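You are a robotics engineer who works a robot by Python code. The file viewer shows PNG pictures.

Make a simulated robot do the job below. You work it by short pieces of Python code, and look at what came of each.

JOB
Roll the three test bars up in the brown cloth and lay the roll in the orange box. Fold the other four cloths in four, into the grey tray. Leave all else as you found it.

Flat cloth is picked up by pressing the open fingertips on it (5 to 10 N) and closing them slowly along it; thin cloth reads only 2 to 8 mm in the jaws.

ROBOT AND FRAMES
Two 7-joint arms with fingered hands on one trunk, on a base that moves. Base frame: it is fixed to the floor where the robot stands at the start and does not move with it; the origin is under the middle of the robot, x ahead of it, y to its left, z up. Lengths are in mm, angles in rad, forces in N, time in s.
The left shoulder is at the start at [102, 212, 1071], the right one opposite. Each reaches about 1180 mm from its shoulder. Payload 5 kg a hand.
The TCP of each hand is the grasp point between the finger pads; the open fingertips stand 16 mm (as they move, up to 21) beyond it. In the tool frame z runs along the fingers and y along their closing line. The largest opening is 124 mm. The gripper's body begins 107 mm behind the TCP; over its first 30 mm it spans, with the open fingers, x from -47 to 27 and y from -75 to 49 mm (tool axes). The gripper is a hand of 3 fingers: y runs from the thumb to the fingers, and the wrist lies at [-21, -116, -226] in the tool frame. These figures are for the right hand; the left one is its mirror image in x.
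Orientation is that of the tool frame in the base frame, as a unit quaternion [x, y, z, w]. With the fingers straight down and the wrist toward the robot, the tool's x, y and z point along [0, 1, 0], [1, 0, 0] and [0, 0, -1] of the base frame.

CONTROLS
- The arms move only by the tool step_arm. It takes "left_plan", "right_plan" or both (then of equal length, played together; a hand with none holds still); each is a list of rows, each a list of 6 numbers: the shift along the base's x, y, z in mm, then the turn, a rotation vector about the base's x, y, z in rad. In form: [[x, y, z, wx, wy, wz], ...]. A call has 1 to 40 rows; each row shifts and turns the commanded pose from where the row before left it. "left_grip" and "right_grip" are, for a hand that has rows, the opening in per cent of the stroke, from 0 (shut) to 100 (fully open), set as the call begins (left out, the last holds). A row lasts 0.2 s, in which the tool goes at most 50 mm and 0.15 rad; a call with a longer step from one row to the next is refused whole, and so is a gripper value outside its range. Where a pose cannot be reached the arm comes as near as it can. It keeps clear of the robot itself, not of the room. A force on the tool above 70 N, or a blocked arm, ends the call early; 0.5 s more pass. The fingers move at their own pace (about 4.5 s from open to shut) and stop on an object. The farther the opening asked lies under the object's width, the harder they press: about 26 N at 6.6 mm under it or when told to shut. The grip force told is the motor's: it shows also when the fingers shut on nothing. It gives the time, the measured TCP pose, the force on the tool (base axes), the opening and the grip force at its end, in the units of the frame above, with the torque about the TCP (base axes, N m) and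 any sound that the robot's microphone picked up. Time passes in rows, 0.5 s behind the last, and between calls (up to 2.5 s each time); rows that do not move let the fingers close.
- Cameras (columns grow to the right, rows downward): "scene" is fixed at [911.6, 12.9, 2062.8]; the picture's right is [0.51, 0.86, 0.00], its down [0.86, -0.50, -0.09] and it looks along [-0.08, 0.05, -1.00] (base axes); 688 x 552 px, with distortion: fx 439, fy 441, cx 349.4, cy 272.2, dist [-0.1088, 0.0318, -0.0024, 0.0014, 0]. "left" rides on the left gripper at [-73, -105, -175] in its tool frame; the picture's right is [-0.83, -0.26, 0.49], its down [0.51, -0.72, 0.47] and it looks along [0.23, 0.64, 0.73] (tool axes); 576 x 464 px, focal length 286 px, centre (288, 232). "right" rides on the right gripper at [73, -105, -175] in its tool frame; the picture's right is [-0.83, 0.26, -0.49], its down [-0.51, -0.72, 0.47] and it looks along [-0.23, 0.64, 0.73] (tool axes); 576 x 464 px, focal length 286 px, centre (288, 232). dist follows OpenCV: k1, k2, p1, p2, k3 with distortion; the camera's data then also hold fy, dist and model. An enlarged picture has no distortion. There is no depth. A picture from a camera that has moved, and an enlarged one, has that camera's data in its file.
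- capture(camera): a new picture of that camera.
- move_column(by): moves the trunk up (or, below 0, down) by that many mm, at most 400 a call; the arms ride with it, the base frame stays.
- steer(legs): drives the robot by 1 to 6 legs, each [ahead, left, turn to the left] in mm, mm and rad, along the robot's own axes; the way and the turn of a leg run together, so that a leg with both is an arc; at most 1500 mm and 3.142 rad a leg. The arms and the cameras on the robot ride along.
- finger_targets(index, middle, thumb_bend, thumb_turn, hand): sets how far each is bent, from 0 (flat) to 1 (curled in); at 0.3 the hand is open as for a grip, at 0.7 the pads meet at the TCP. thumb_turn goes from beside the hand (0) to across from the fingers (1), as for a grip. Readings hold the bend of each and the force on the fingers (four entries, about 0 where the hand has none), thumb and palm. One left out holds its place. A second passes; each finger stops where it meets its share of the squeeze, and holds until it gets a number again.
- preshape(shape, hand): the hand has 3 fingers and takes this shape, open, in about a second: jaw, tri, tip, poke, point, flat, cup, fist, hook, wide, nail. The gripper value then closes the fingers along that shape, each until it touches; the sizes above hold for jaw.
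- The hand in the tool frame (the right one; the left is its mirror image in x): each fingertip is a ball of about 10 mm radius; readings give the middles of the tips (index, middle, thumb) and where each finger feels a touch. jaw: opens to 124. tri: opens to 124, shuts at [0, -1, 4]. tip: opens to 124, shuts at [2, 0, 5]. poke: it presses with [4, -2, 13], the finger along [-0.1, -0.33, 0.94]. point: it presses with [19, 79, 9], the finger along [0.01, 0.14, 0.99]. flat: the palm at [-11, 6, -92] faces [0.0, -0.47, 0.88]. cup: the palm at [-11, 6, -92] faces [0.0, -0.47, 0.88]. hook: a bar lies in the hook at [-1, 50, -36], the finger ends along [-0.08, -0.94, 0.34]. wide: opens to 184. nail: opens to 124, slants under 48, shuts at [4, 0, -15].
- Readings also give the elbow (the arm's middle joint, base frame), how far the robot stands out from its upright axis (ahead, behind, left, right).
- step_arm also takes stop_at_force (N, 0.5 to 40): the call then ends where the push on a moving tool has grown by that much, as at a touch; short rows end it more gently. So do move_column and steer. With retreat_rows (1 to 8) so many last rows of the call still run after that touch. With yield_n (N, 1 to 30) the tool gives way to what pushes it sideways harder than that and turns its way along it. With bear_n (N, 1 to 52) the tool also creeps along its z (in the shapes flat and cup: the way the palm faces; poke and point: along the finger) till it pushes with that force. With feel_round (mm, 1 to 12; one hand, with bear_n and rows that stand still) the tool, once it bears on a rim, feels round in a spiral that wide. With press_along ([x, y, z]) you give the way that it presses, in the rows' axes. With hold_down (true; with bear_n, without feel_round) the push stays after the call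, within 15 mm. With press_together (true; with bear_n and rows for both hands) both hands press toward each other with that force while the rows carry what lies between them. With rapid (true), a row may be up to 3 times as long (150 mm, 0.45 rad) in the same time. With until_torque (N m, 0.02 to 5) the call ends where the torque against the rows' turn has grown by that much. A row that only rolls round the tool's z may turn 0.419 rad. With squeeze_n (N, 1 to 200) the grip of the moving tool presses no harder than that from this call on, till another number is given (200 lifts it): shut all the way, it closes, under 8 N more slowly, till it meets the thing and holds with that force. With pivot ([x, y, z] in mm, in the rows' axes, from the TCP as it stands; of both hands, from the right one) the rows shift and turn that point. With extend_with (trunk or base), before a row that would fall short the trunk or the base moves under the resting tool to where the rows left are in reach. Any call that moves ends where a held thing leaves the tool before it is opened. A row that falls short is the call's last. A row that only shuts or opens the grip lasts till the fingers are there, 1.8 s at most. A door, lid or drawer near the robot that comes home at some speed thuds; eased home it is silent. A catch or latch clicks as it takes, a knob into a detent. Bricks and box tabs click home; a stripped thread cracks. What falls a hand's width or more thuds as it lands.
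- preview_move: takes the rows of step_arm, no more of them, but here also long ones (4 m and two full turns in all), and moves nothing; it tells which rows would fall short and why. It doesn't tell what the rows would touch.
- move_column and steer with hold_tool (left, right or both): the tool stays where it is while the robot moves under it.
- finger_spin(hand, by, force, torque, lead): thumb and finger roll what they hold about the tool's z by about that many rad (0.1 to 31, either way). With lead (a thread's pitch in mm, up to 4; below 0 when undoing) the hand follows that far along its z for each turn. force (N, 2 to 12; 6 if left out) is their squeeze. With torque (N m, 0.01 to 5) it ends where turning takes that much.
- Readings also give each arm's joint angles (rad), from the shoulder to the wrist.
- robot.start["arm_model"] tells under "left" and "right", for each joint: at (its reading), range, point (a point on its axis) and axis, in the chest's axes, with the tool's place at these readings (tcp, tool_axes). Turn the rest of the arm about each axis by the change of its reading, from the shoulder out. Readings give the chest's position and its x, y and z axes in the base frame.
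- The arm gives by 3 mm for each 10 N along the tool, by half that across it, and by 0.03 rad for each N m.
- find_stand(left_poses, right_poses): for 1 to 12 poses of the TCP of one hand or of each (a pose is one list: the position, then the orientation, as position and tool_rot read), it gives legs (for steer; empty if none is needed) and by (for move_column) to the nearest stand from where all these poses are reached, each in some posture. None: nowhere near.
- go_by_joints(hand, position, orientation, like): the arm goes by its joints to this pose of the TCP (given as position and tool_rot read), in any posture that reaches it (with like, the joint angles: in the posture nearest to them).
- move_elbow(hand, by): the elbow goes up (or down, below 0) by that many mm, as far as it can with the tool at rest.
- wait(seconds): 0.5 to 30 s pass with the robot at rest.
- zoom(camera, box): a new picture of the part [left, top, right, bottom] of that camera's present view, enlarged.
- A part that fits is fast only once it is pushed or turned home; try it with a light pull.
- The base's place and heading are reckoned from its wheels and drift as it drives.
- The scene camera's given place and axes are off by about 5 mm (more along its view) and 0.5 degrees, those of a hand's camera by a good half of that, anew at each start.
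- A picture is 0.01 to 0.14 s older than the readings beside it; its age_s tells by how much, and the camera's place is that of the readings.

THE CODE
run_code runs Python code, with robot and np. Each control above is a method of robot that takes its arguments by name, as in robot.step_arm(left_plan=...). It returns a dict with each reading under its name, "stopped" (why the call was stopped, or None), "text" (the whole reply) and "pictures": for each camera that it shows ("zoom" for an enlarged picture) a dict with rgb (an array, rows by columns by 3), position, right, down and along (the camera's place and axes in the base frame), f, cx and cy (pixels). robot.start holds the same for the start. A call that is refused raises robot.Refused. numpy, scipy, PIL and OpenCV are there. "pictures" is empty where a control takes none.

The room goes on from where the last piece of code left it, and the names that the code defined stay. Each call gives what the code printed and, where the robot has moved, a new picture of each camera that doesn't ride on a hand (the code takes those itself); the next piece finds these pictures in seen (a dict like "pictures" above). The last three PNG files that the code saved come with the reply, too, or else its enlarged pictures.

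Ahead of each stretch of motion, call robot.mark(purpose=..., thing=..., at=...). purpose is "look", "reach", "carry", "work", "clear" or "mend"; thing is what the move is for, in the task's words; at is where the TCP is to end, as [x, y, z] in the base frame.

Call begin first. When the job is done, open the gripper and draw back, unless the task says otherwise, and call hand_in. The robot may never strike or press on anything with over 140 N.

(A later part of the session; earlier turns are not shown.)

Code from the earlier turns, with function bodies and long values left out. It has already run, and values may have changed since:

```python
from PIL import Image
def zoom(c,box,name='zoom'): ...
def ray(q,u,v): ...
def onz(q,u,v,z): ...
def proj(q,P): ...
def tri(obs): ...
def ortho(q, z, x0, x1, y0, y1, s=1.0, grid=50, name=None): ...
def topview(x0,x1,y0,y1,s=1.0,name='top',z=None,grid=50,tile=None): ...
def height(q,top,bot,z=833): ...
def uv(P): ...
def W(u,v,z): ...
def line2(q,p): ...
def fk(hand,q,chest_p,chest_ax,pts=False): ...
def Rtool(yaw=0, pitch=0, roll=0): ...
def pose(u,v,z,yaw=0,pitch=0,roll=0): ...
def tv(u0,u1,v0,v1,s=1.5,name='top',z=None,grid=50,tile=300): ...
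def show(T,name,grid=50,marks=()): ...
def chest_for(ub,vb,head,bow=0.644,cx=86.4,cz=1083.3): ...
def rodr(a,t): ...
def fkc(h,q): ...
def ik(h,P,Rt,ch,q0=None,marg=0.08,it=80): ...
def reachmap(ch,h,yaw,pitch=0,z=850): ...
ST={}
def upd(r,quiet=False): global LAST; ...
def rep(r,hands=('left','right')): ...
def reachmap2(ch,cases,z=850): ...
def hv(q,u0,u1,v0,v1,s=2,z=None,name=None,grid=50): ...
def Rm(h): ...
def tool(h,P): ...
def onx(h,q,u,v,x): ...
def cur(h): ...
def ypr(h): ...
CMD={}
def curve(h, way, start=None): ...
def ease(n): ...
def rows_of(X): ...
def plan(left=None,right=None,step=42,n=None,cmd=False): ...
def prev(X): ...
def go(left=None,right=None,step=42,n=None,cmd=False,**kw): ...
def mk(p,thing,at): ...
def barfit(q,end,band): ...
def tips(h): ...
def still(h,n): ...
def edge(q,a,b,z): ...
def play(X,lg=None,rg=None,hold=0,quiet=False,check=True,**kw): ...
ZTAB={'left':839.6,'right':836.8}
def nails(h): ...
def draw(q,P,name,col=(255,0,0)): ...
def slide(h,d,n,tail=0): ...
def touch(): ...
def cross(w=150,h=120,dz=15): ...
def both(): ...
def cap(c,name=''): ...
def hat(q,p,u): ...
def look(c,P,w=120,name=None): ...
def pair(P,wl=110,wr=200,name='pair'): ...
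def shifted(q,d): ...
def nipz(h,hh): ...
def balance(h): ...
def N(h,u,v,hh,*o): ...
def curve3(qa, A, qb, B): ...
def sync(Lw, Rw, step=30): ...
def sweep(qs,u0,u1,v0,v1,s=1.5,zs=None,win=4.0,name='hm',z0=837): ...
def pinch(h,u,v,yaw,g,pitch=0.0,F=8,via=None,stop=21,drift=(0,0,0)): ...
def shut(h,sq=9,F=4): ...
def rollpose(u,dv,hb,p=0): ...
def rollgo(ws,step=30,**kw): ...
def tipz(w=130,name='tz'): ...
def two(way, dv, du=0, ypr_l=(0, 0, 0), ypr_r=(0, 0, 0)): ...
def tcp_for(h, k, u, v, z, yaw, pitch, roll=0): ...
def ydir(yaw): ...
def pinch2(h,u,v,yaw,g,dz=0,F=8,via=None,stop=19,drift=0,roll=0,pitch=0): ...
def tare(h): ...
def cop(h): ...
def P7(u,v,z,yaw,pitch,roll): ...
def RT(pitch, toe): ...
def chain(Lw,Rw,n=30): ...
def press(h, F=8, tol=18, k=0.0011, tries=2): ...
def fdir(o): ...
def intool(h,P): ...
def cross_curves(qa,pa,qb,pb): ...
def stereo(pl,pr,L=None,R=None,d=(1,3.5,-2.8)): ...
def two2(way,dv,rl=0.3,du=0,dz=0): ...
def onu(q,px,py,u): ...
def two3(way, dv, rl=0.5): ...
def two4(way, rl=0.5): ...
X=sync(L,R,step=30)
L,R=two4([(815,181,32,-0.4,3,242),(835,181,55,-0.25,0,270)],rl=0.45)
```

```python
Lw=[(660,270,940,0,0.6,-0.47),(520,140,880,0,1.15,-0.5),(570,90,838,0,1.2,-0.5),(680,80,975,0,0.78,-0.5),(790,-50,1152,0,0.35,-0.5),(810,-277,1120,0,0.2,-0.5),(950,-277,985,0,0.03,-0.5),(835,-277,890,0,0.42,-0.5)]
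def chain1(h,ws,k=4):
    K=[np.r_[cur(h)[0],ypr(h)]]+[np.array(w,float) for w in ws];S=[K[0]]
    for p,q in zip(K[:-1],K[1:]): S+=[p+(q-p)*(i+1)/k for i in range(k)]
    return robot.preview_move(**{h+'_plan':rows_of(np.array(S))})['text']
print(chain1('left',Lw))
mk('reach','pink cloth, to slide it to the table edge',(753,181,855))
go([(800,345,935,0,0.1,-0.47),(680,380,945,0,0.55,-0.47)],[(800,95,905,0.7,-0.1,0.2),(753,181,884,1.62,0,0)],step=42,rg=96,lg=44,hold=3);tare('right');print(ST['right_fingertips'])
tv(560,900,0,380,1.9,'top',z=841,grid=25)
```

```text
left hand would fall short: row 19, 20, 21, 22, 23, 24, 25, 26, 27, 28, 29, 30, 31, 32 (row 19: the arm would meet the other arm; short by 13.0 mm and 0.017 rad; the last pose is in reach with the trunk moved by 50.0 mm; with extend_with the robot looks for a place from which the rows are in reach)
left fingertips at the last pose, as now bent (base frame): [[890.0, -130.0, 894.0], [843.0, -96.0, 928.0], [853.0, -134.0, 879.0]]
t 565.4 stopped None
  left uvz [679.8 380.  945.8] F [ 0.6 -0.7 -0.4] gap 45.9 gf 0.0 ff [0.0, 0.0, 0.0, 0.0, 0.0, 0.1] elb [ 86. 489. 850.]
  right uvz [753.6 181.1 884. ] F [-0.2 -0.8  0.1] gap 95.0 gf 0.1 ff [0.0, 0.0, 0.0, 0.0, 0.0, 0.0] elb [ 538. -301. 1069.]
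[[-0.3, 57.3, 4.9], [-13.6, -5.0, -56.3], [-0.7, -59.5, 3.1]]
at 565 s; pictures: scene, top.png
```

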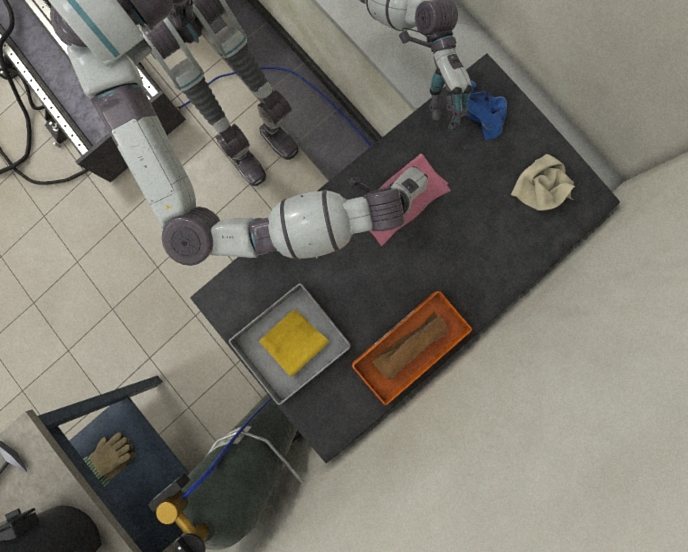

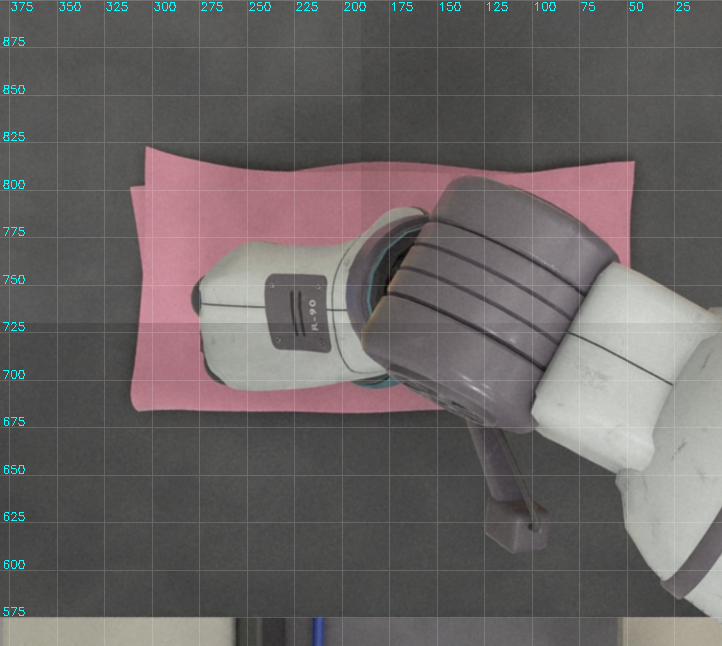

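```python
go(right=[(753,181,ZTAB['right']+17,1.62,0.006,0)],step=20,quiet=True)
y=press('right',F=4,tol=35,k=0.0002)
mk('work','pink cloth, slide its end over the table edge',(685,40,852))
s0=CMD['right'].copy();e=s0.copy();e[0]=685;e[1]=40;e[3]=0.03
play({'right':np.array([s0+(e-s0)*t for t in ease(15)])},bear_n=3.5,press_along=[0,0,-1],rg=101);cop('right')
tv(500,860,-140,220,2,'top',z=841,grid=25)
```

```text
right Ftool [-0.4 -0.3 -4. ] centre x,y (np.float64(10.2), np.float64(-38.0)) z 852.5
   right Ftool [-0.5 -0.3 -4.5] centre x,y (np.float64(7.0), np.float64(-22.7)) z 852.7
t 571.5 stopped None
  right uvz [685.3  39.8 853.8] F [ 0.5 -0.4  2.9] gap 85.9 gf 1.2 ff [0.0, 0.0, 0.0, 0.0, 0.0, 0.0] elb [ 430. -391.  968.]
   right Ftool [ 0.4  0.8 -2.8] centre x,y (np.float64(1.3), np.float64(-73.2)) z 853.8
at 571 s; pictures: scene, top.png
```

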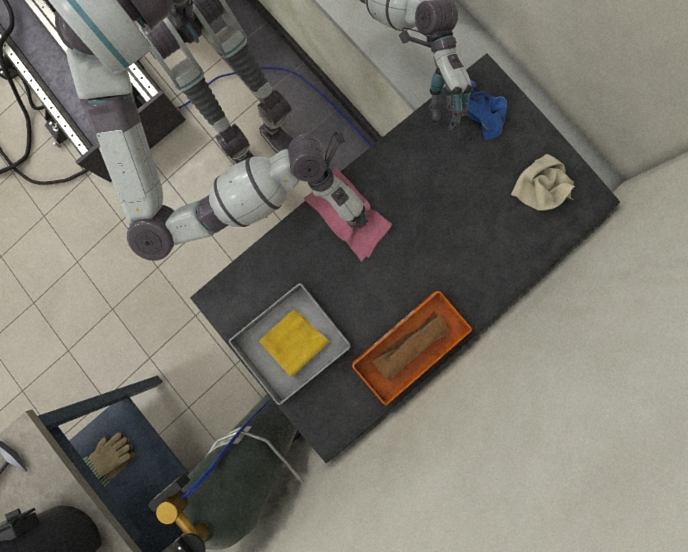

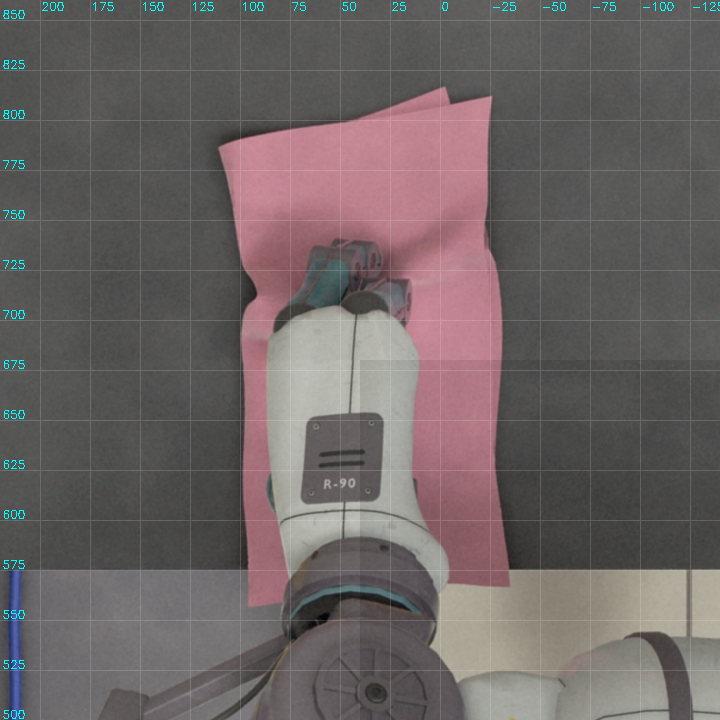

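```python
CMD['right']=np.r_[cur('right')[0]-[0,0,1],ypr('right')];print(ypr('right'))
play({'right':slide('right',[-10,0,-0.5,-0.07,-0.012,0],5,2)},bear_n=4,press_along=[0,0,-1],rg=106,squeeze_n=9);cop('right')
tv(500,860,-140,220,2,'top',z=841,grid=25)
```

```text
[0.032 0.    0.003]
t 573.4 stopped None
  right uvz [676.7  40.1 855. ] F [ 0.8 -0.7  5.3] gap 108.3 gf 9.1 ff [0.1, 0.0, 0.1, 0.1, 0.1, 0.0] elb [ 428. -383.  961.]
   right Ftool [ 0.1  1.  -5.2] centre x,y (np.float64(1.1), np.float64(14.5)) z 855.0
at 573 s; pictures: scene, top.png
```

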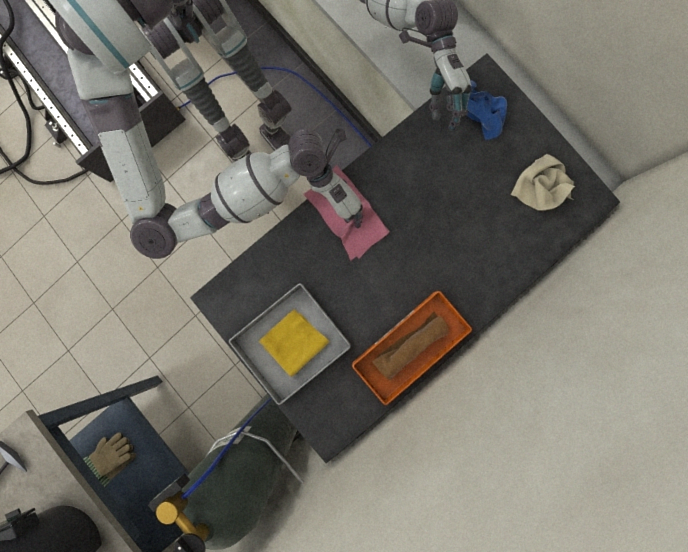

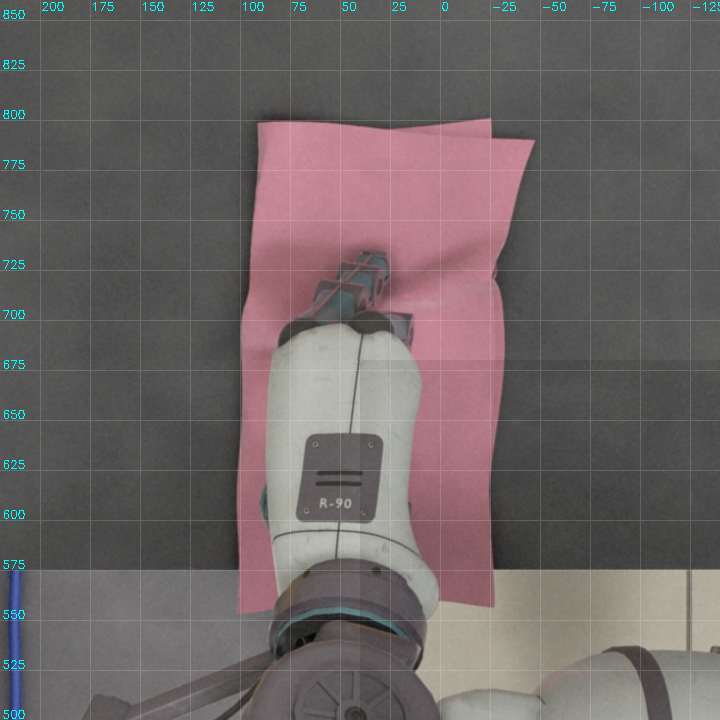

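```python
mk('reach','pink cloth, its overhanging end',(566,-10,844))
X=plan([(600,260,930,0,0.9,-0.5),(520,165,885,0,1.15,-0.5),(515,122,850,0,1.2,-0.5)],
       [(675,38,885,0,0.05,0.03),(610,-25,925,0,0.65,0.35),(520,-52,890,0,1.1,0.5),(515,-40,847,0,1.2,0.5)],step=42)
play({h:x[:5] for h,x in X.items()},quiet=True)
play({h:x[4:] for h,x in X.items()},lg=50,rg=50,hold=1);print(ST['left_joint angles'],ST['right_joint angles'])
tv(500,860,-140,220,2,'top',z=828,grid=25);Lf,Rf=both()
a,b=look('left',W(565,40,830),190),look('right',W(565,40,830),190);Image.fromarray(np.hstack([a['rgb'],b['rgb']])).save('pair.png')
```

```text
>> ['stopped in row 3 (right hand): the held thing left the tool; the commanded pose is now the measured one']
t 577.1 stopped None
  left uvz [542.6 163.  856. ] F [ 0.3 -0.5  0.1] gap 50.2 gf 0.0 ff [0.0, 0.0, 0.0, 0.0, 0.1, 0.0] elb [-123.  290.  850.]
  right uvz [531.6 -19.9 827.6] F [ 0.4 -1.5  0.5] gap 50.5 gf 0.1 ff [0.1, 0.0, 0.0, 0.0, 0.1, 0.0] elb [ 163. -537.  949.]
[-0.164, 0.089, 0.049, 2.236, 2.042, -0.389, -1.656] [0.541, 0.918, -1.215, 2.241, -1.454, -0.962, 2.025]
at 577 s; pictures: scene, top.png, both.png, pair.png
```

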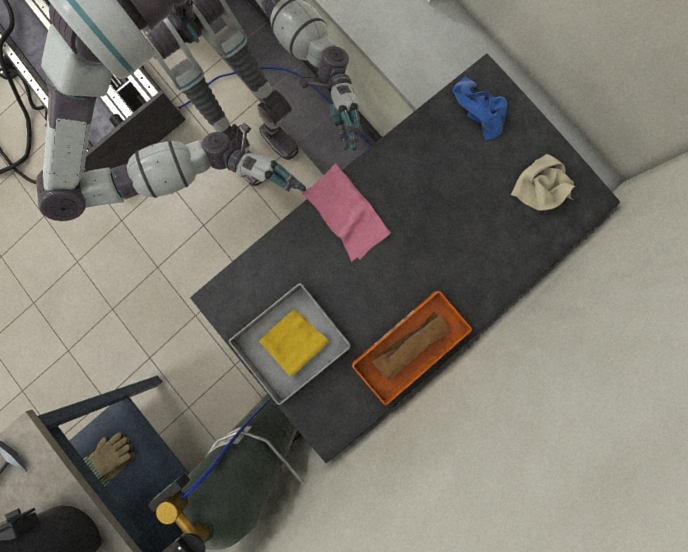

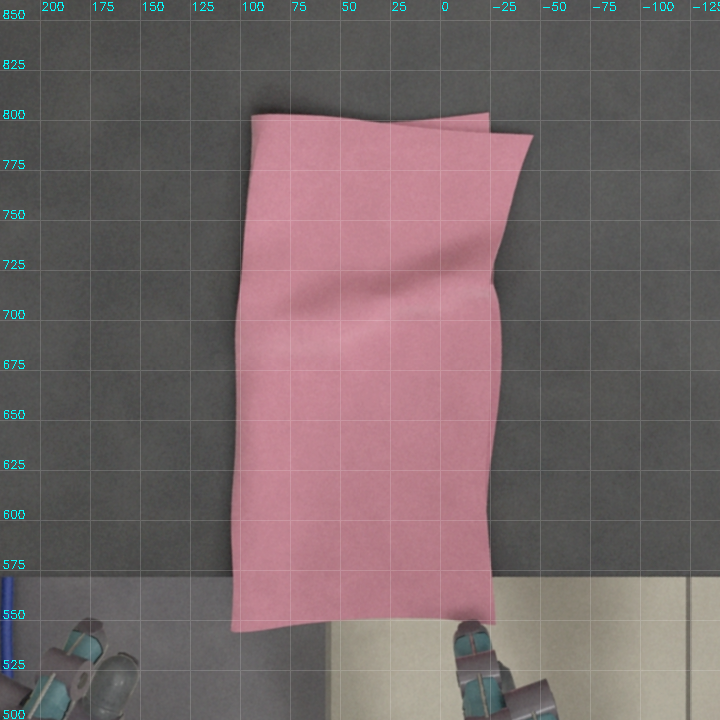

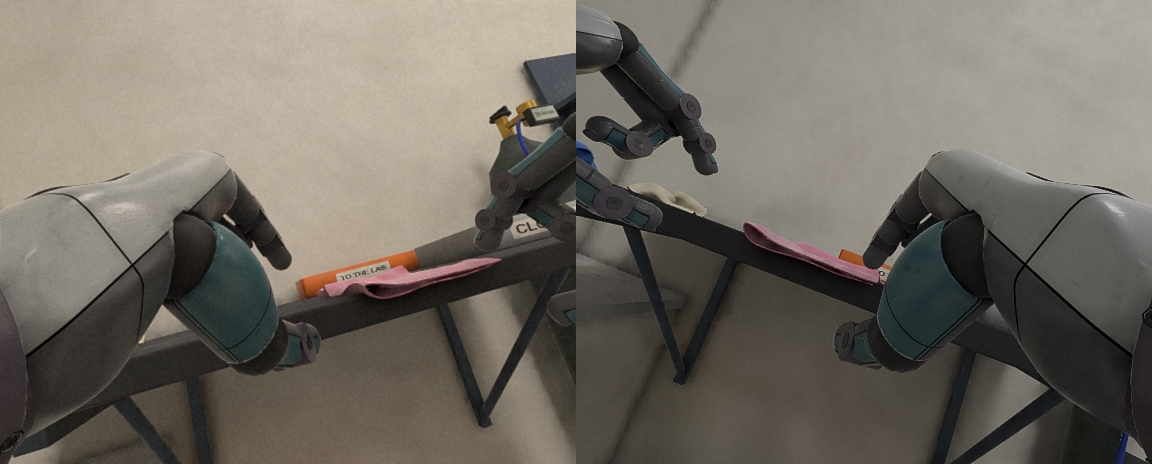

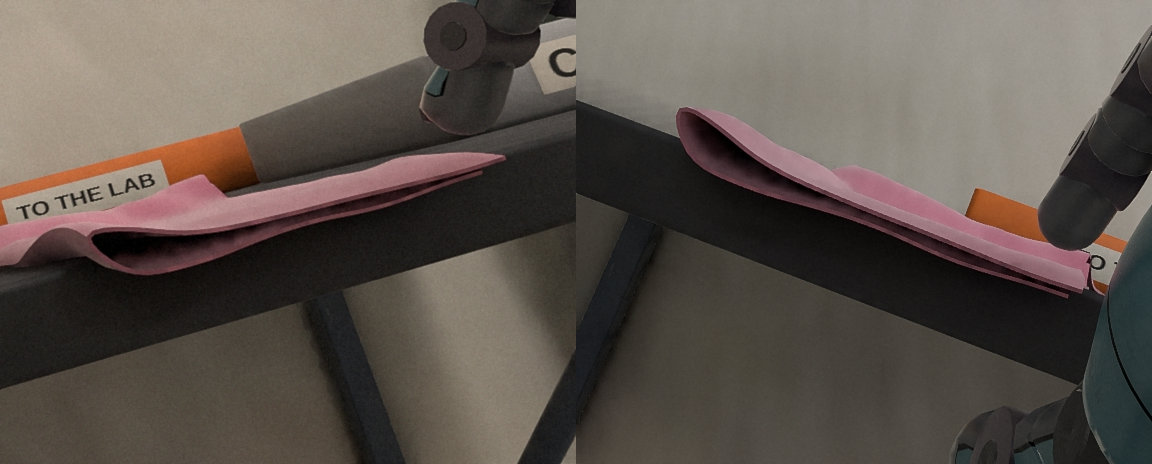

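```python
_play0=play
def play(X,allow=False,**kw):
    r=_play0(X,**kw)
    if r['stopped'] and not allow: raise RuntimeError('stopped: '+str(r['stopped']))
    return r
print(ypr('left'),ypr('right'))
for nm,pl,pr in[('top corner',(505,157),(506,290)),('bottom corner',(483,172),(492,296)),('loop tip',(88,237),(104,110)),('loop low',(140,273),(135,172))]:
    print(nm,stereo(pl,pr,a,b,d=(0,0,0)))
print([onu(a,520,122,u) for u in(581,)],[onu(b,50,118,u) for u in(580,)],[onu(b,522,294,u) for u in(580,)])
```

```text
[ 0.014  1.077 -0.498] [0.115 1.023 0.292]
top corner (array([555.2, -24. , 836. ]), [0.5, 0.5])
bottom corner (array([561.2, -20.9, 833.1]), [0.5, 0.5])
loop tip (array([552.8, 100.9, 844.2]), [0.3, 0.3])
loop low (array([558.9,  87.8, 831. ]), [0.0, 0.0])
[array([581. , -56.8, 842.7])] [array([580. , 130.6, 837.1])] [array([580. , -28.9, 837. ])]
at 577 s; pictures: none, as the robot has not moved
```

```python
mk('reach','pink cloth, its overhanging end',(564,92,845))
go([(545,112,842,0,1.2,-0.5),(577.5,92,838,0,1.2,-0.5)],[(545,-20,835,0.03,1.17,0.45),(577,-11,837,0,1.2,0.5)],step=22,stop_at_force=3)
a,b=pair(W(565,40,835),300,300,'p0')
play({'left':slide('left',[-12,0,7],8,4),'right':slide('right',[-9,0,8],8,4)},lg=0,rg=0,squeeze_n=9)
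a,b=pair(W(565,40,840),300,300,'p1')
for h in('left','right'): print(h,ST[h+'_fingertips'],ST[h+'_joint angles'])
tv(500,860,-140,220,2,'top',z=841,grid=25)
```

```text
t 581.5 stopped None
  left uvz [577.3  93.2 837.9] F [ 0.5 -0.4 -0.4] gap 50.2 gf 0.0 ff [0.0, 0.1, 0.0, 0.1, 0.1, 0.0] elb [-81. 244. 826.]
  right uvz [576.6 -11.  836.9] F [ 0.7 -1.9  0.6] gap 50.5 gf 0.1 ff [0.0, 0.0, 0.1, 0.1, 0.1, 0.0] elb [ 191. -523.  937.]
t 584.4 stopped None
  left uvz [565.9  92.3 845.2] F [-0.1 -0.4 -0.6] gap 0.0 gf 9.0 ff [0.0, 0.1, 0.1, 0.0, 0.0, 0.0] elb [-93. 244. 832.]
  right uvz [567.8 -11.5 844.7] F [ 0.6 -1.7  0.6] gap 0.0 gf 9.5 ff [0.1, 0.0, 0.0, 0.0, 0.0, 0.0] elb [ 186. -526.  941.]
left [[-3.3, 8.4, 6.0], [11.6, -4.0, -57.5], [-0.5, -13.0, 3.8]] [-0.091, -0.002, -0.063, 2.122, 2.246, -0.457, -2.032]
right [[3.4, 9.3, 5.4], [-12.5, -4.8, -61.1], [-0.3, -10.2, 5.0]] [0.611, 0.885, -1.213, 2.119, -1.698, -0.956, 2.304]
at 585 s; pictures: scene, p0.png, p1.png, top.png
```

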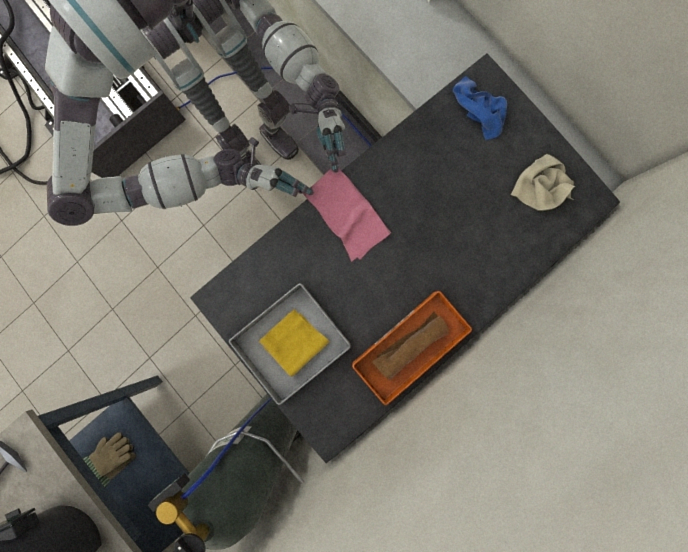

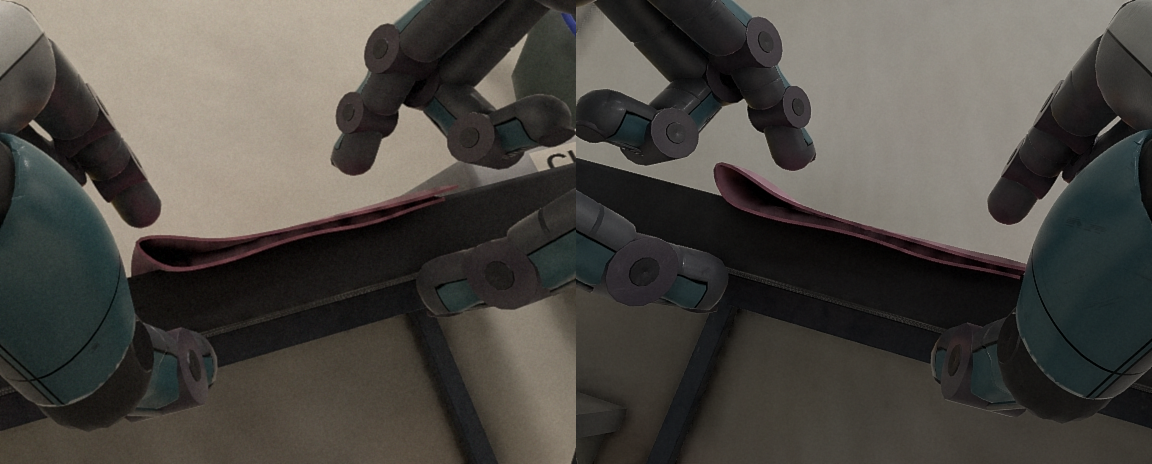

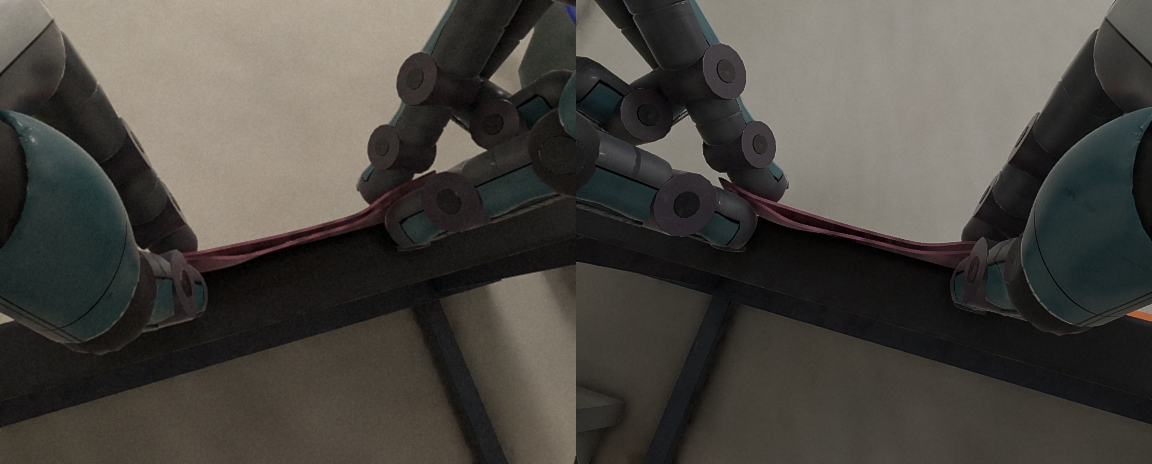

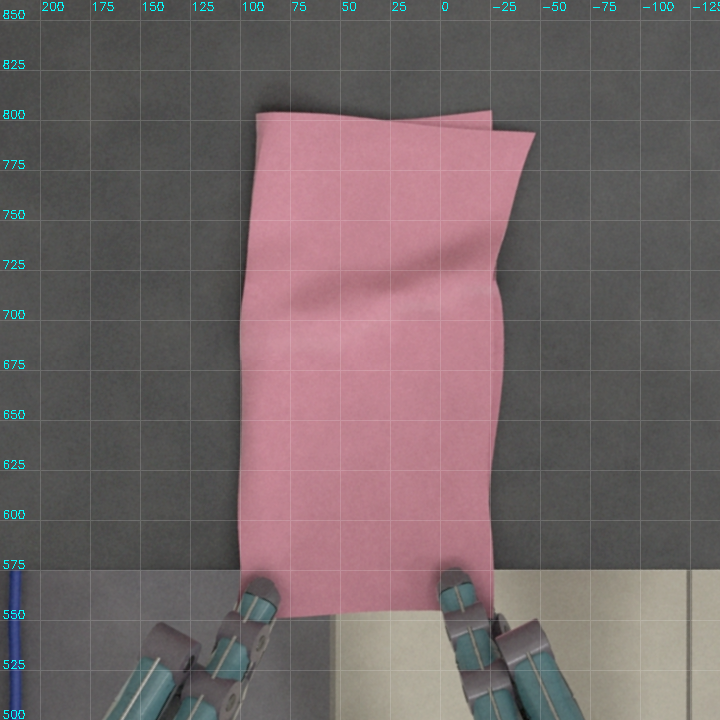

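```python
mk('carry','pink cloth into the grey tray',(804,-316,1125))
L,R=two2([(595,41,45,1.08),(680,40,135,0.78),(760,20,245,0.5),(790,-85,314,0.35),(804,-275,318,0.25),(804,-316,305,0.22),(804,-316,286,0.2)],104,rl=0.5,du=0)
X=sync(L,R,step=36);print(len(X['left']))
play(X,hold=2);print(ST['left_joint angles'],ST['right_joint angles'])
Lf,Rf=both();tv(700,1020,-490,-150,1.9,'top',z=860,grid=25)
```

```text
23
PREVIEW left hand would fall short: row 9, 10, 11, 12, 13, 14, 15, 16, 17, 18, 19, 20, 21 (row 9: joint 3, 5 at its end (1 is at the shoulder); short by 22.0 mm and 0.052 rad; another posture of the arm reaches the last pose; with extend_with the robot looks for a place from which the rows are in reach)
left fingertips at the last pose, as now bent (base frame): [[845.0, -126.0, 1123.0], [816.0, -82.0, 1176.0], [825.0, -124.0, 1119.0]]
right fingertips at the last pose, as now bent (base frame): [[864.0, -216.0, 1121.0], [848.0, -270.0, 1175.0], [846.0, -222.0, 1117.0]]
Traceback (most recent call last):
  File "code196", line 4, in <module>
    play(X,hold=2);print(ST['left_joint angles'],ST['right_joint angles'])
    ~~~~^^^^^^^^^^
  File "code194", line 3, in play
    r=_play0(X,**kw)
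  File "code52", line 7, in play
    if not t.startswith('every row is in reach'): print('PREVIEW',t);raise RuntimeError('preview')
                                                                     ^^^^^^^^^^^^^^^^^^^^^^^^^^^^^
RuntimeError: preview
at 585 s; pictures: scene
```

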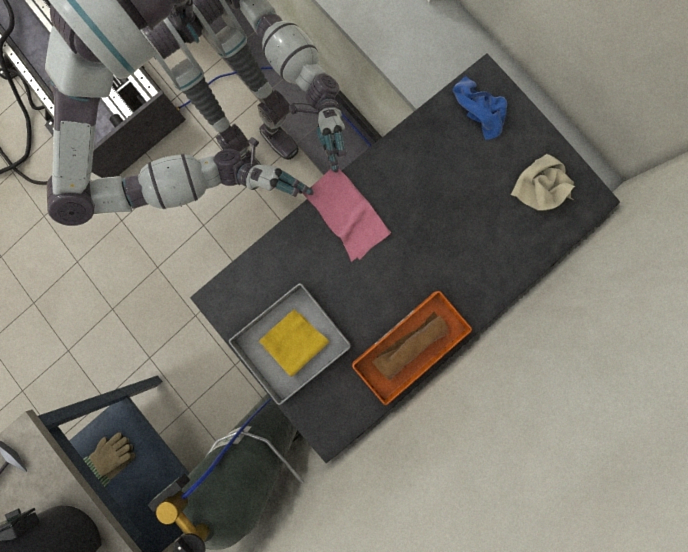

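```python
tail=[(804,-275,318,0.2),(804,-316,305,0.2),(804,-316,286,0.2)]
V_=dict(a=[(600,41,45,1.0),(670,40,115,0.5),(750,30,205,0.2),(790,-70,310,0.15)],
 b=[(605,45,45,0.9),(670,60,110,0.3),(750,60,200,0.1),(790,-60,310,0.1)],
 c=[(610,41,45,1.1),(700,40,125,0.7),(780,30,205,0.3),(810,-70,310,0.2)],
 d=[(600,50,45,1.1),(660,90,105,0.7),(740,90,195,0.3),(790,-40,310,0.2)])
for k,w in V_.items():
    L,R=two2(w+tail,104,rl=0.5);X=sync(L,R,step=36)
    print(k,len(X['left']),robot.preview_move(**{h+'_plan':rows_of(x) for h,x in X.items()})['text'].split('\n')[0][:200])
```

```text
a 25 left hand would fall short: row 8, 9, 10, 11, 12, 13, 14, 15, 16, 17, 18, 19, 20, 21, 22 (row 8: joint 3, 5 at its end (1 is at the shoulder); short by 5.0 mm and 0.017 rad; another posture of the arm
b 27 left hand would fall short: row 9, 10, 11, 12, 13, 14, 15, 16, 17, 19, 20, 21, 22, 23, 24 (row 9: joint 3, 5 at its end (1 is at the shoulder); short by 16.0 mm and 0.07 rad; another posture of the ar
c 24 left hand would fall short: row 9, 10, 11, 12, 13, 14, 16, 18, 19, 20, 21 (row 9: joint 3, 5 at its end (1 is at the shoulder); short by 27.0 mm and 0.105 rad; another posture of the arm reaches the l
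d 26 left hand would fall short: row 9, 10, 11, 12, 13, 14, 15, 17, 19, 20, 21, 22, 23 (row 9: joint 3, 5 at its end (1 is at the shoulder); short by 17.0 mm and 0.07 rad; another posture of the arm reache
at 585 s; pictures: scene
```

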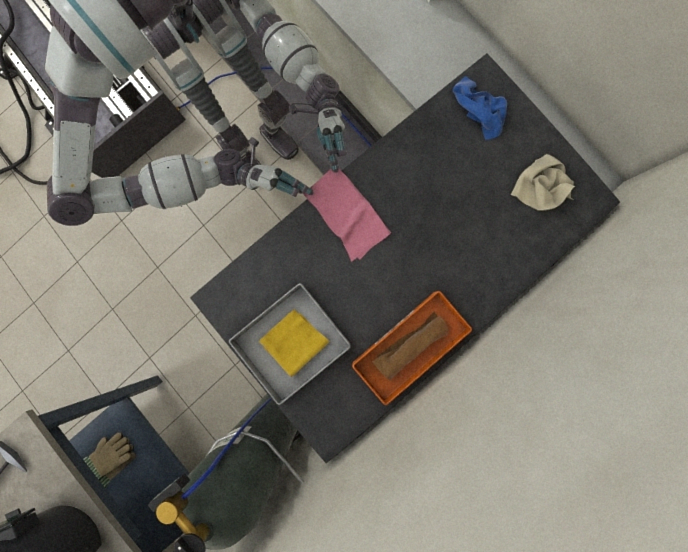

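```python
r=upd(robot.move_elbow(hand='left',by=150));print(ST['left_joint angles'])
V_['o']=[(595,41,45,1.08),(680,40,135,0.78),(760,20,245,0.5),(790,-85,314,0.35)]
ok=[]
for k,w in V_.items():
    L,R=two2(w+tail,104,rl=0.5);X=sync(L,R,step=36)
    t=robot.preview_move(**{h+'_plan':rows_of(x) for h,x in X.items()})['text'].split('\n')[0][:200];print(k,len(X['left']),t)
```

```text
t 585.6 stopped None
  left uvz [565.9  92.3 845.1] F [ 0.1 -0.4 -0.5] gap 0.0 gf 9.2 ff [0.1, 0.0, 0.1, 0.1, 0.0, 0.1] elb [-93. 244. 832.]
  right uvz [567.8 -11.5 844.7] F [ 0.7 -1.8  0.5] gap 0.0 gf 8.3 ff [0.0, 0.0, 0.0, 0.1, 0.1, 0.1] elb [ 186. -526.  941.]
[-0.091, -0.002, -0.063, 2.122, 2.246, -0.456, -2.032]
a 25 left hand would fall short: row 8, 9, 10, 11, 12, 13, 14, 15, 16, 17, 18, 19, 20, 21, 22 (row 8: joint 3, 5 at its end (1 is at the shoulder); short by 5.0 mm and 0.017 rad; another posture of the arm
b 27 left hand would fall short: row 9, 10, 11, 12, 13, 14, 15, 16, 17, 19, 20, 21, 22, 23, 24 (row 9: joint 3, 5 at its end (1 is at the shoulder); short by 16.0 mm and 0.07 rad; another posture of the ar
c 24 left hand would fall short: row 9, 10, 11, 12, 13, 14, 16, 18, 19, 20, 21 (row 9: joint 3, 5 at its end (1 is at the shoulder); short by 27.0 mm and 0.105 rad; another posture of the arm reaches the l
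d 26 left hand would fall short: row 9, 10, 11, 12, 13, 14, 15, 17, 19, 20, 21, 22, 23 (row 9: joint 3, 5 at its end (1 is at the shoulder); short by 17.0 mm and 0.07 rad; another posture of the arm reache
o 23 left hand would fall short: row 9, 10, 11, 12, 13, 14, 15, 16, 17, 18, 19, 20 (row 9: joint 3, 5 at its end (1 is at the shoulder); short by 22.0 mm and 0.052 rad; another posture of the arm reaches t
at 586 s; pictures: scene
```

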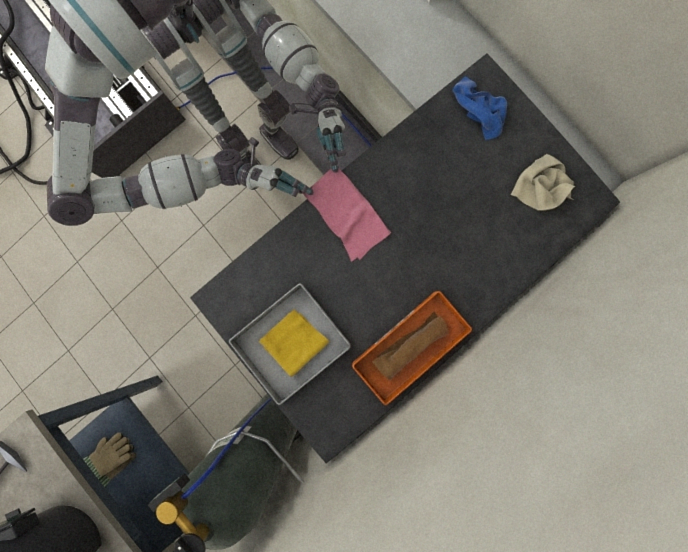

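```python
print([l for l in LAST['text'].split('\n') if 'elbow' in l or 'stop' in l])
def two5(way,dv,rl=0.5):
    # way: (u,v,h,pitch,yaw): the pair turns as one
    L=[];R=[]
    for u,v,h,p,y in way:
        s=np.array([-np.sin(y),np.cos(y)])*dv/2
        L.append((u+s[0],v+s[1],ZTAB['left']-0.5+h,y,p,-rl));R.append((u-s[0],v-s[1],ZTAB['right']+h,y,p,rl))
    return L,R
tail5=[w+(0,) for w in tail]
V_=dict(a=[(590,41,55,0.85,-0.05),(640,45,120,0.45,-0.15),(730,30,215,0.25,-0.15),(790,-70,310,0.2,-0.05)],
 b=[(600,41,45,1.0,-0.12),(670,45,115,0.55,-0.3),(750,25,205,0.25,-0.3),(790,-70,310,0.2,-0.1)],
 c=[(600,55,45,1.0,-0.15),(660,90,115,0.5,-0.35),(740,70,205,0.2,-0.3),(790,-50,310,0.2,-0.1)],
 d=[(585,45,50,0.8,0),(620,60,110,0.35,0),(720,50,205,0.2,0),(790,-60,310,0.2,0)],
 e=[(600,70,45,1.0,0),(650,140,105,0.5,0),(740,130,195,0.2,0),(790,-20,310,0.2,0)])
for k,w in V_.items():
    L,R=two5(w+tail5,104);X=sync(L,R,step=36)
    t=robot.preview_move(**{h+'_plan':rows_of(x) for h,x in X.items()})['text'];print(k,len(X['left']),[l[:170] for l in t.split('\n') if 'fingertips' not in l])
```

```text
['left_elbow: [-134.0, 224.0, 831.9]', 'right_elbow: [274.1, -485.9, 941.0]']
a 26 ['left hand would fall short: row 10, 11, 12, 13, 14, 15, 16, 18, 20, 22 (row 10: joint 3, 5 at its end (1 is at the shoulder); short by 34.0 mm and 0.07 rad; another postu']
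b 25 ['left hand would fall short: row 12, 13, 14, 15, 17, 20 (row 12: joint 3, 5 at its end (1 is at the shoulder); short by 23.0 mm and 0.035 rad; another posture of the arm r']
c 27 ['left hand would fall short: row 11, 12, 14, 15, 17, 20, 23 (row 11: joint 3, 5 at its end (1 is at the shoulder); short by 10.0 mm and 0.035 rad; another posture of the a']
d 27 ['left hand would fall short: row 8, 9, 10, 11, 12, 13, 14, 15, 16, 17, 18, 19, 20, 21, 22, 23, 24 (row 8: joint 4, 5 at its end (1 is at the shoulder); short by 6.0 mm and']
e 28 ['left hand would fall short: row 9, 10, 11, 12, 13, 14, 15, 17, 19, 21, 22, 23, 24, 25 (row 9: joint 3, 5 at its end (1 is at the shoulder); short by 21.0 mm and 0.07 rad;']
at 586 s; pictures: scene
```

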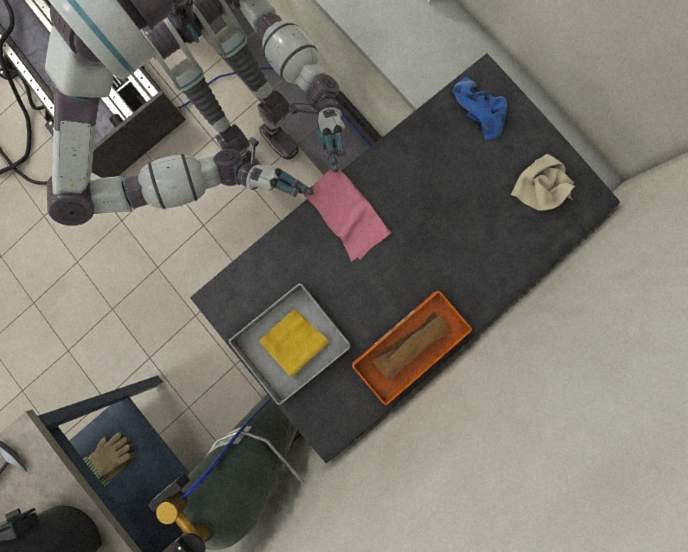

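```python
import itertools,time
t0=time.time();res=[]
for y,vx,hs in itertools.product((-0.45,-0.65),(0,60),(0,1)):
    if hs==0: w=[(600,41+0.2*vx,45,1.0,0.4*y),(670,45+vx,115,0.55,y),(750,25+vx,205,0.2,y),(790,-70,310,0.2,0.4*y)]
    else: w=[(610,41+0.2*vx,45,1.1,0.5*y),(700,45+vx,110,0.7,y),(790,25+vx,170,0.15,y),(820,-70,305,0.1,0.4*y)]
    L,R=two5(w+tail5,104);X=sync(L,R,step=36)
    t=robot.preview_move(**{h+'_plan':rows_of(x) for h,x in X.items()})['text'];print(y,vx,hs,len(X['left']),[l[:150] for l in t.split('\n') if 'fingertips' not in l])
print(time.time()-t0)
```

```text
-0.45 0 0 26 ['left hand would fall short: row 15, 16, 18, 20, 24 (row 15: joint 3, 5 at its end (1 is at the shoulder); short by 11.0 mm and 0.052 rad; another post']
-0.45 0 1 28 ['left hand would fall short: row 17 (row 17: joint 3, 5 at its end (1 is at the shoulder); short by 22.0 mm and 0.052 rad; another posture of the arm r']
-0.45 60 0 28 ['left hand would fall short: row 16, 18, 20, 22, 26 (row 16: joint 3, 5 at its end (1 is at the shoulder); short by 21.0 mm and 0.052 rad; another post']
-0.45 60 1 29 ['every row is in reach']
-0.65 0 0 28 ['left hand would fall short: row 19, 21, 23 (row 19: joint 3, 5 at its end (1 is at the shoulder); short by 30.0 mm and 0.105 rad; another posture of t']
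-0.65 0 1 29 ['every row is in reach']
-0.65 60 0 29 ['every row is in reach']
-0.65 60 1 30 ['every row is in reach']
1.8419957160949707
at 586 s; pictures: scene
```

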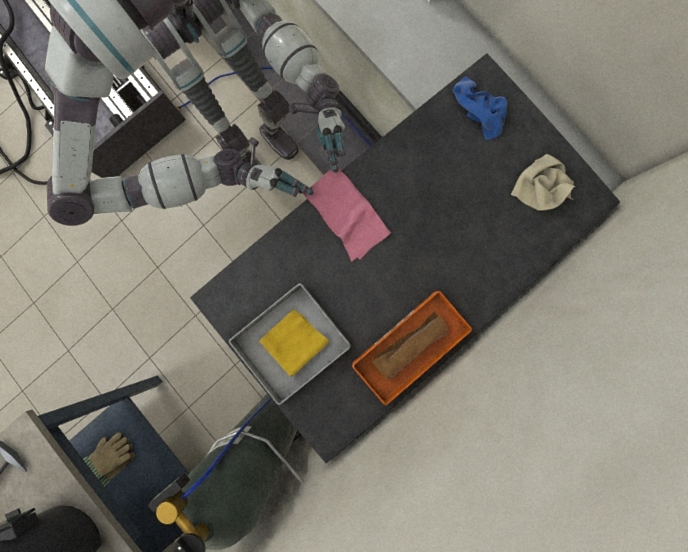

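```python
y,vx=-0.6,40
w=[(610,41+0.2*vx,45,1.1,0.5*y),(700,45+vx,115,0.7,y),(785,25+vx,195,0.15,y),(820,-70,310,0.1,0.4*y)]
L,R=two5(w+tail5,104);X=sync(L,R,step=36)
t=robot.preview_move(**{h+'_plan':rows_of(x) for h,x in X.items()})['text'];print(t.split('\n')[0])
assert t.startswith('every')
k=int(np.argmax(X['right'][:,2]>ZTAB['right']+290));print(k,len(X['left']))
L,R=two5(w[:3]+[(810,-10,290,0.1,0.65*y)],104)
play(sync(L,R,step=36));print(ST['left_joint angles'],ST['right_joint angles'])
Lf,Rf=both()
```

```text
every row is in reach
18 29
t 589.9 stopped None
  left uvz [ 829.5   38.5 1128.6] F [-0.1 -0.5 -0.1] gap 0.0 gf 3.0 ff [0.0, 0.1, 0.1, 0.0, 0.0, 0.0] elb [ 489.  532. 1164.]
  right uvz [ 790.   -56.8 1126.9] F [ 0.2 -1.6  0.4] gap 0.0 gf 4.0 ff [0.0, 0.0, 0.1, 0.0, 0.0, 0.1] elb [ 446. -312.  940.]
[1.702, 0.707, -1.065, 1.766, 1.344, -1.03, 0.728] [1.157, 0.309, -0.342, 2.142, 0.333, -1.833, 1.084]
at 590 s; pictures: scene, both.png
```

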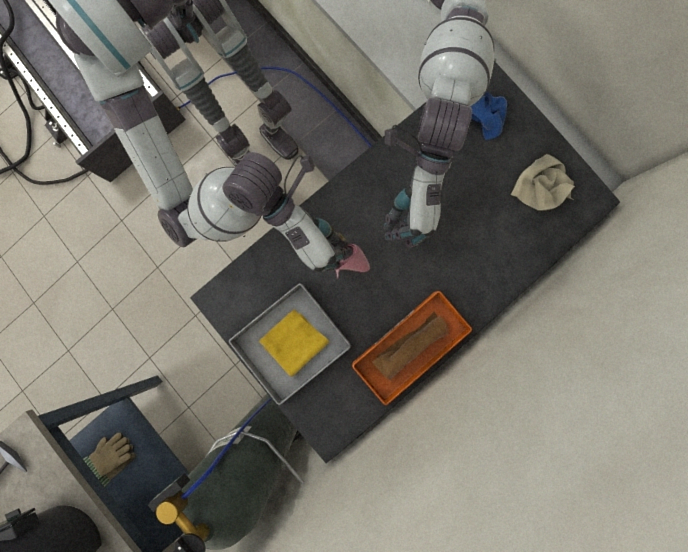

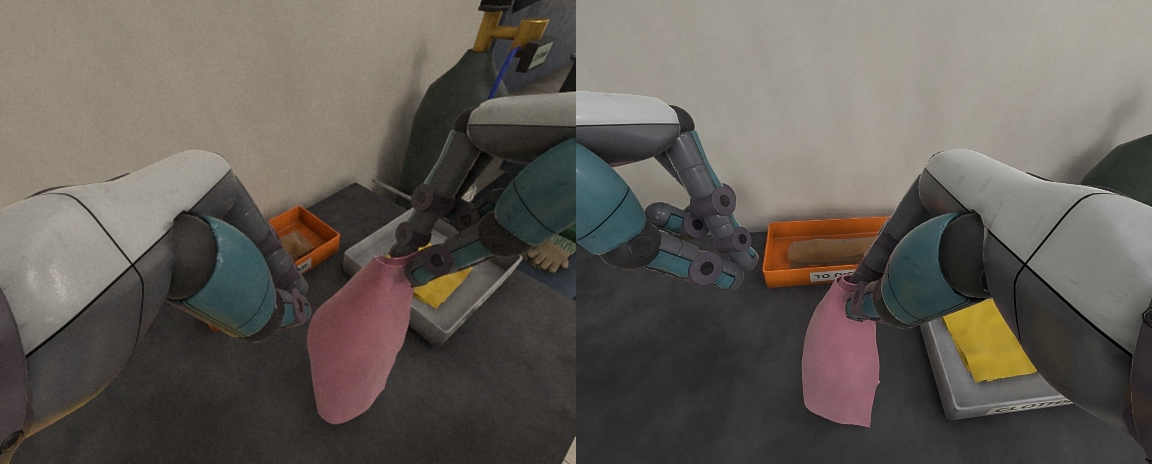

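```python
a=zoom('left',[250,230,490,430],'a');b=zoom('right',[170,255,390,440],'b');c=zoom('scene',[315,225,395,289],'s')
```

```text
at 594 s; pictures: a.png, b.png, s.png
```

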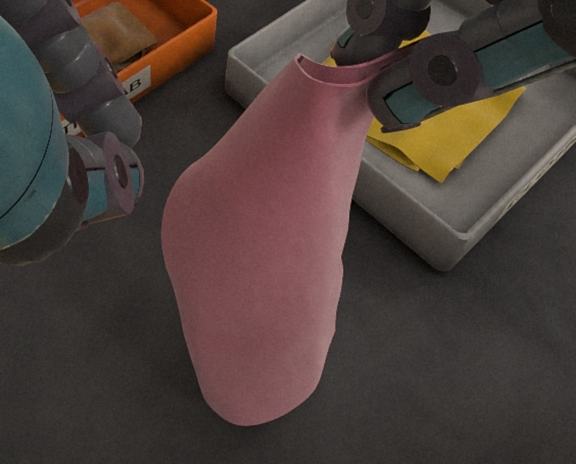

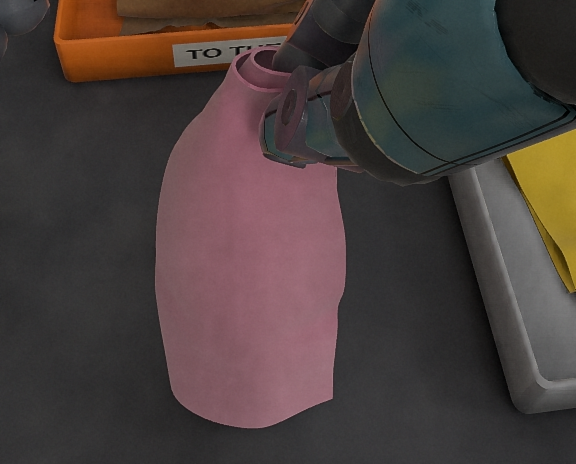

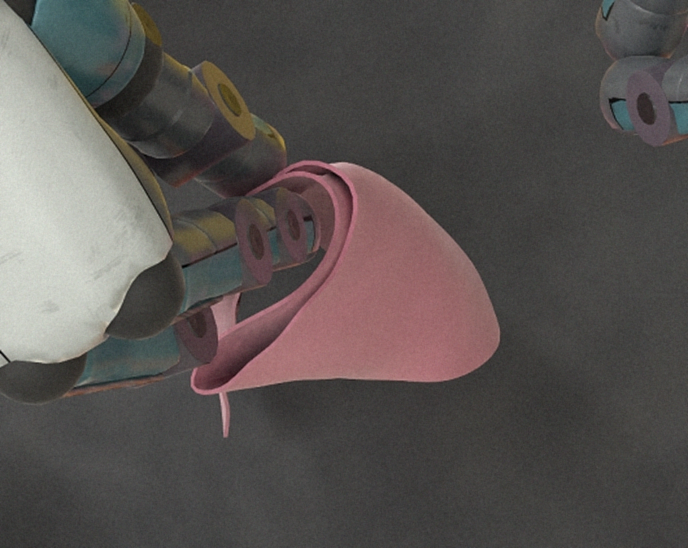

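```python
mk('mend','pink cloth, take its dropped corner again',(830,20,1080))
X=plan([(865,110,1110,-0.4,0.05,-0.9),(880,130,1085,-0.4,0,-1.3)],[(785,-70,1140,0.5,0.1,0.3),(780,-60,1145,1.7,0.1,0.1)],step=42)
play(X,lg=40,hold=6);print(ST['left_joint angles'],ST['right_joint angles'])
Lf,Rf=both();c=zoom('scene',[315,205,415,285],'s')
```

```text
t 599.0 stopped None
  left uvz [ 879.8  129.4 1085.5] F [ 0.1 -0.3  0. ] gap 40.8 gf 0.0 ff [0.1, 0.0, 0.0, 0.0, 0.1, 0.0] elb [ 446.  523. 1048.]
  right uvz [ 780.4  -60.6 1144.9] F [-0.2 -0.9  0.3] gap 0.0 gf 4.0 ff [0.1, 0.0, 0.1, 0.0, 0.1, 0.0] elb [ 524. -384. 1114.]
[1.363, 0.667, -0.749, 1.342, 2.149, -0.991, 0.251] [1.592, 0.49, -0.644, 1.47, 1.745, -1.789, -0.738]
at 600 s; pictures: scene, both.png, s.png
```

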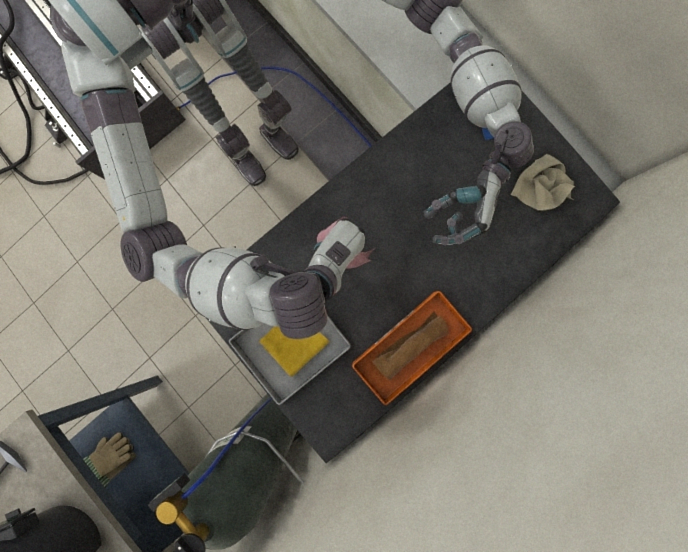

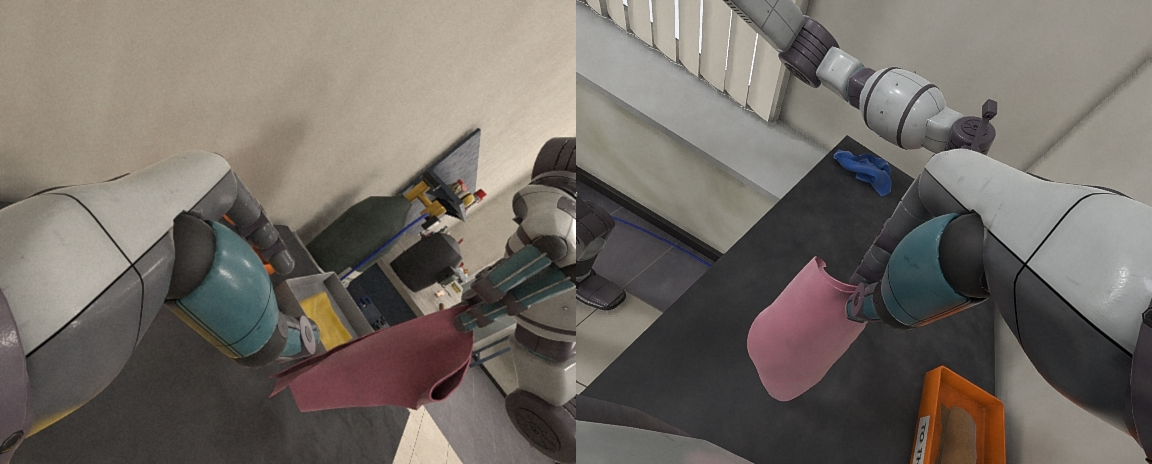

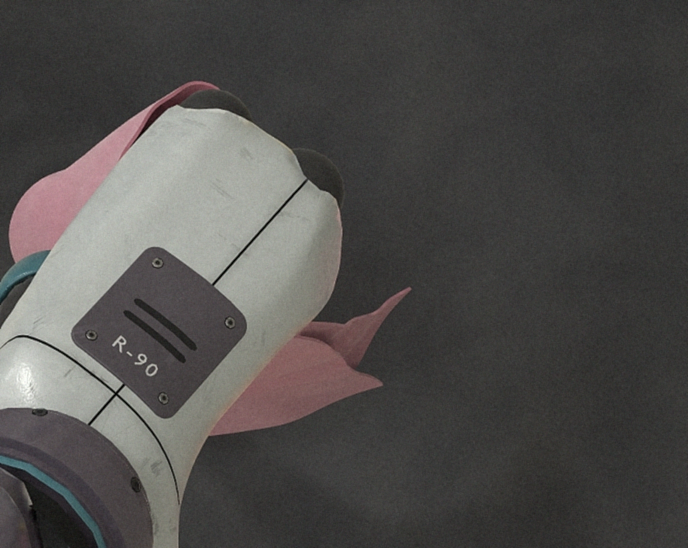

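```python
a=zoom('left',[370,310,520,431],None);b=zoom('right',[190,235,310,332],None)
Image.fromarray(np.hstack([a['rgb'],b['rgb']])).save('pair.png');c=zoom('scene',[315,205,365,245],'s')
```

```text
at 600 s; pictures: pair.png, s.png
```

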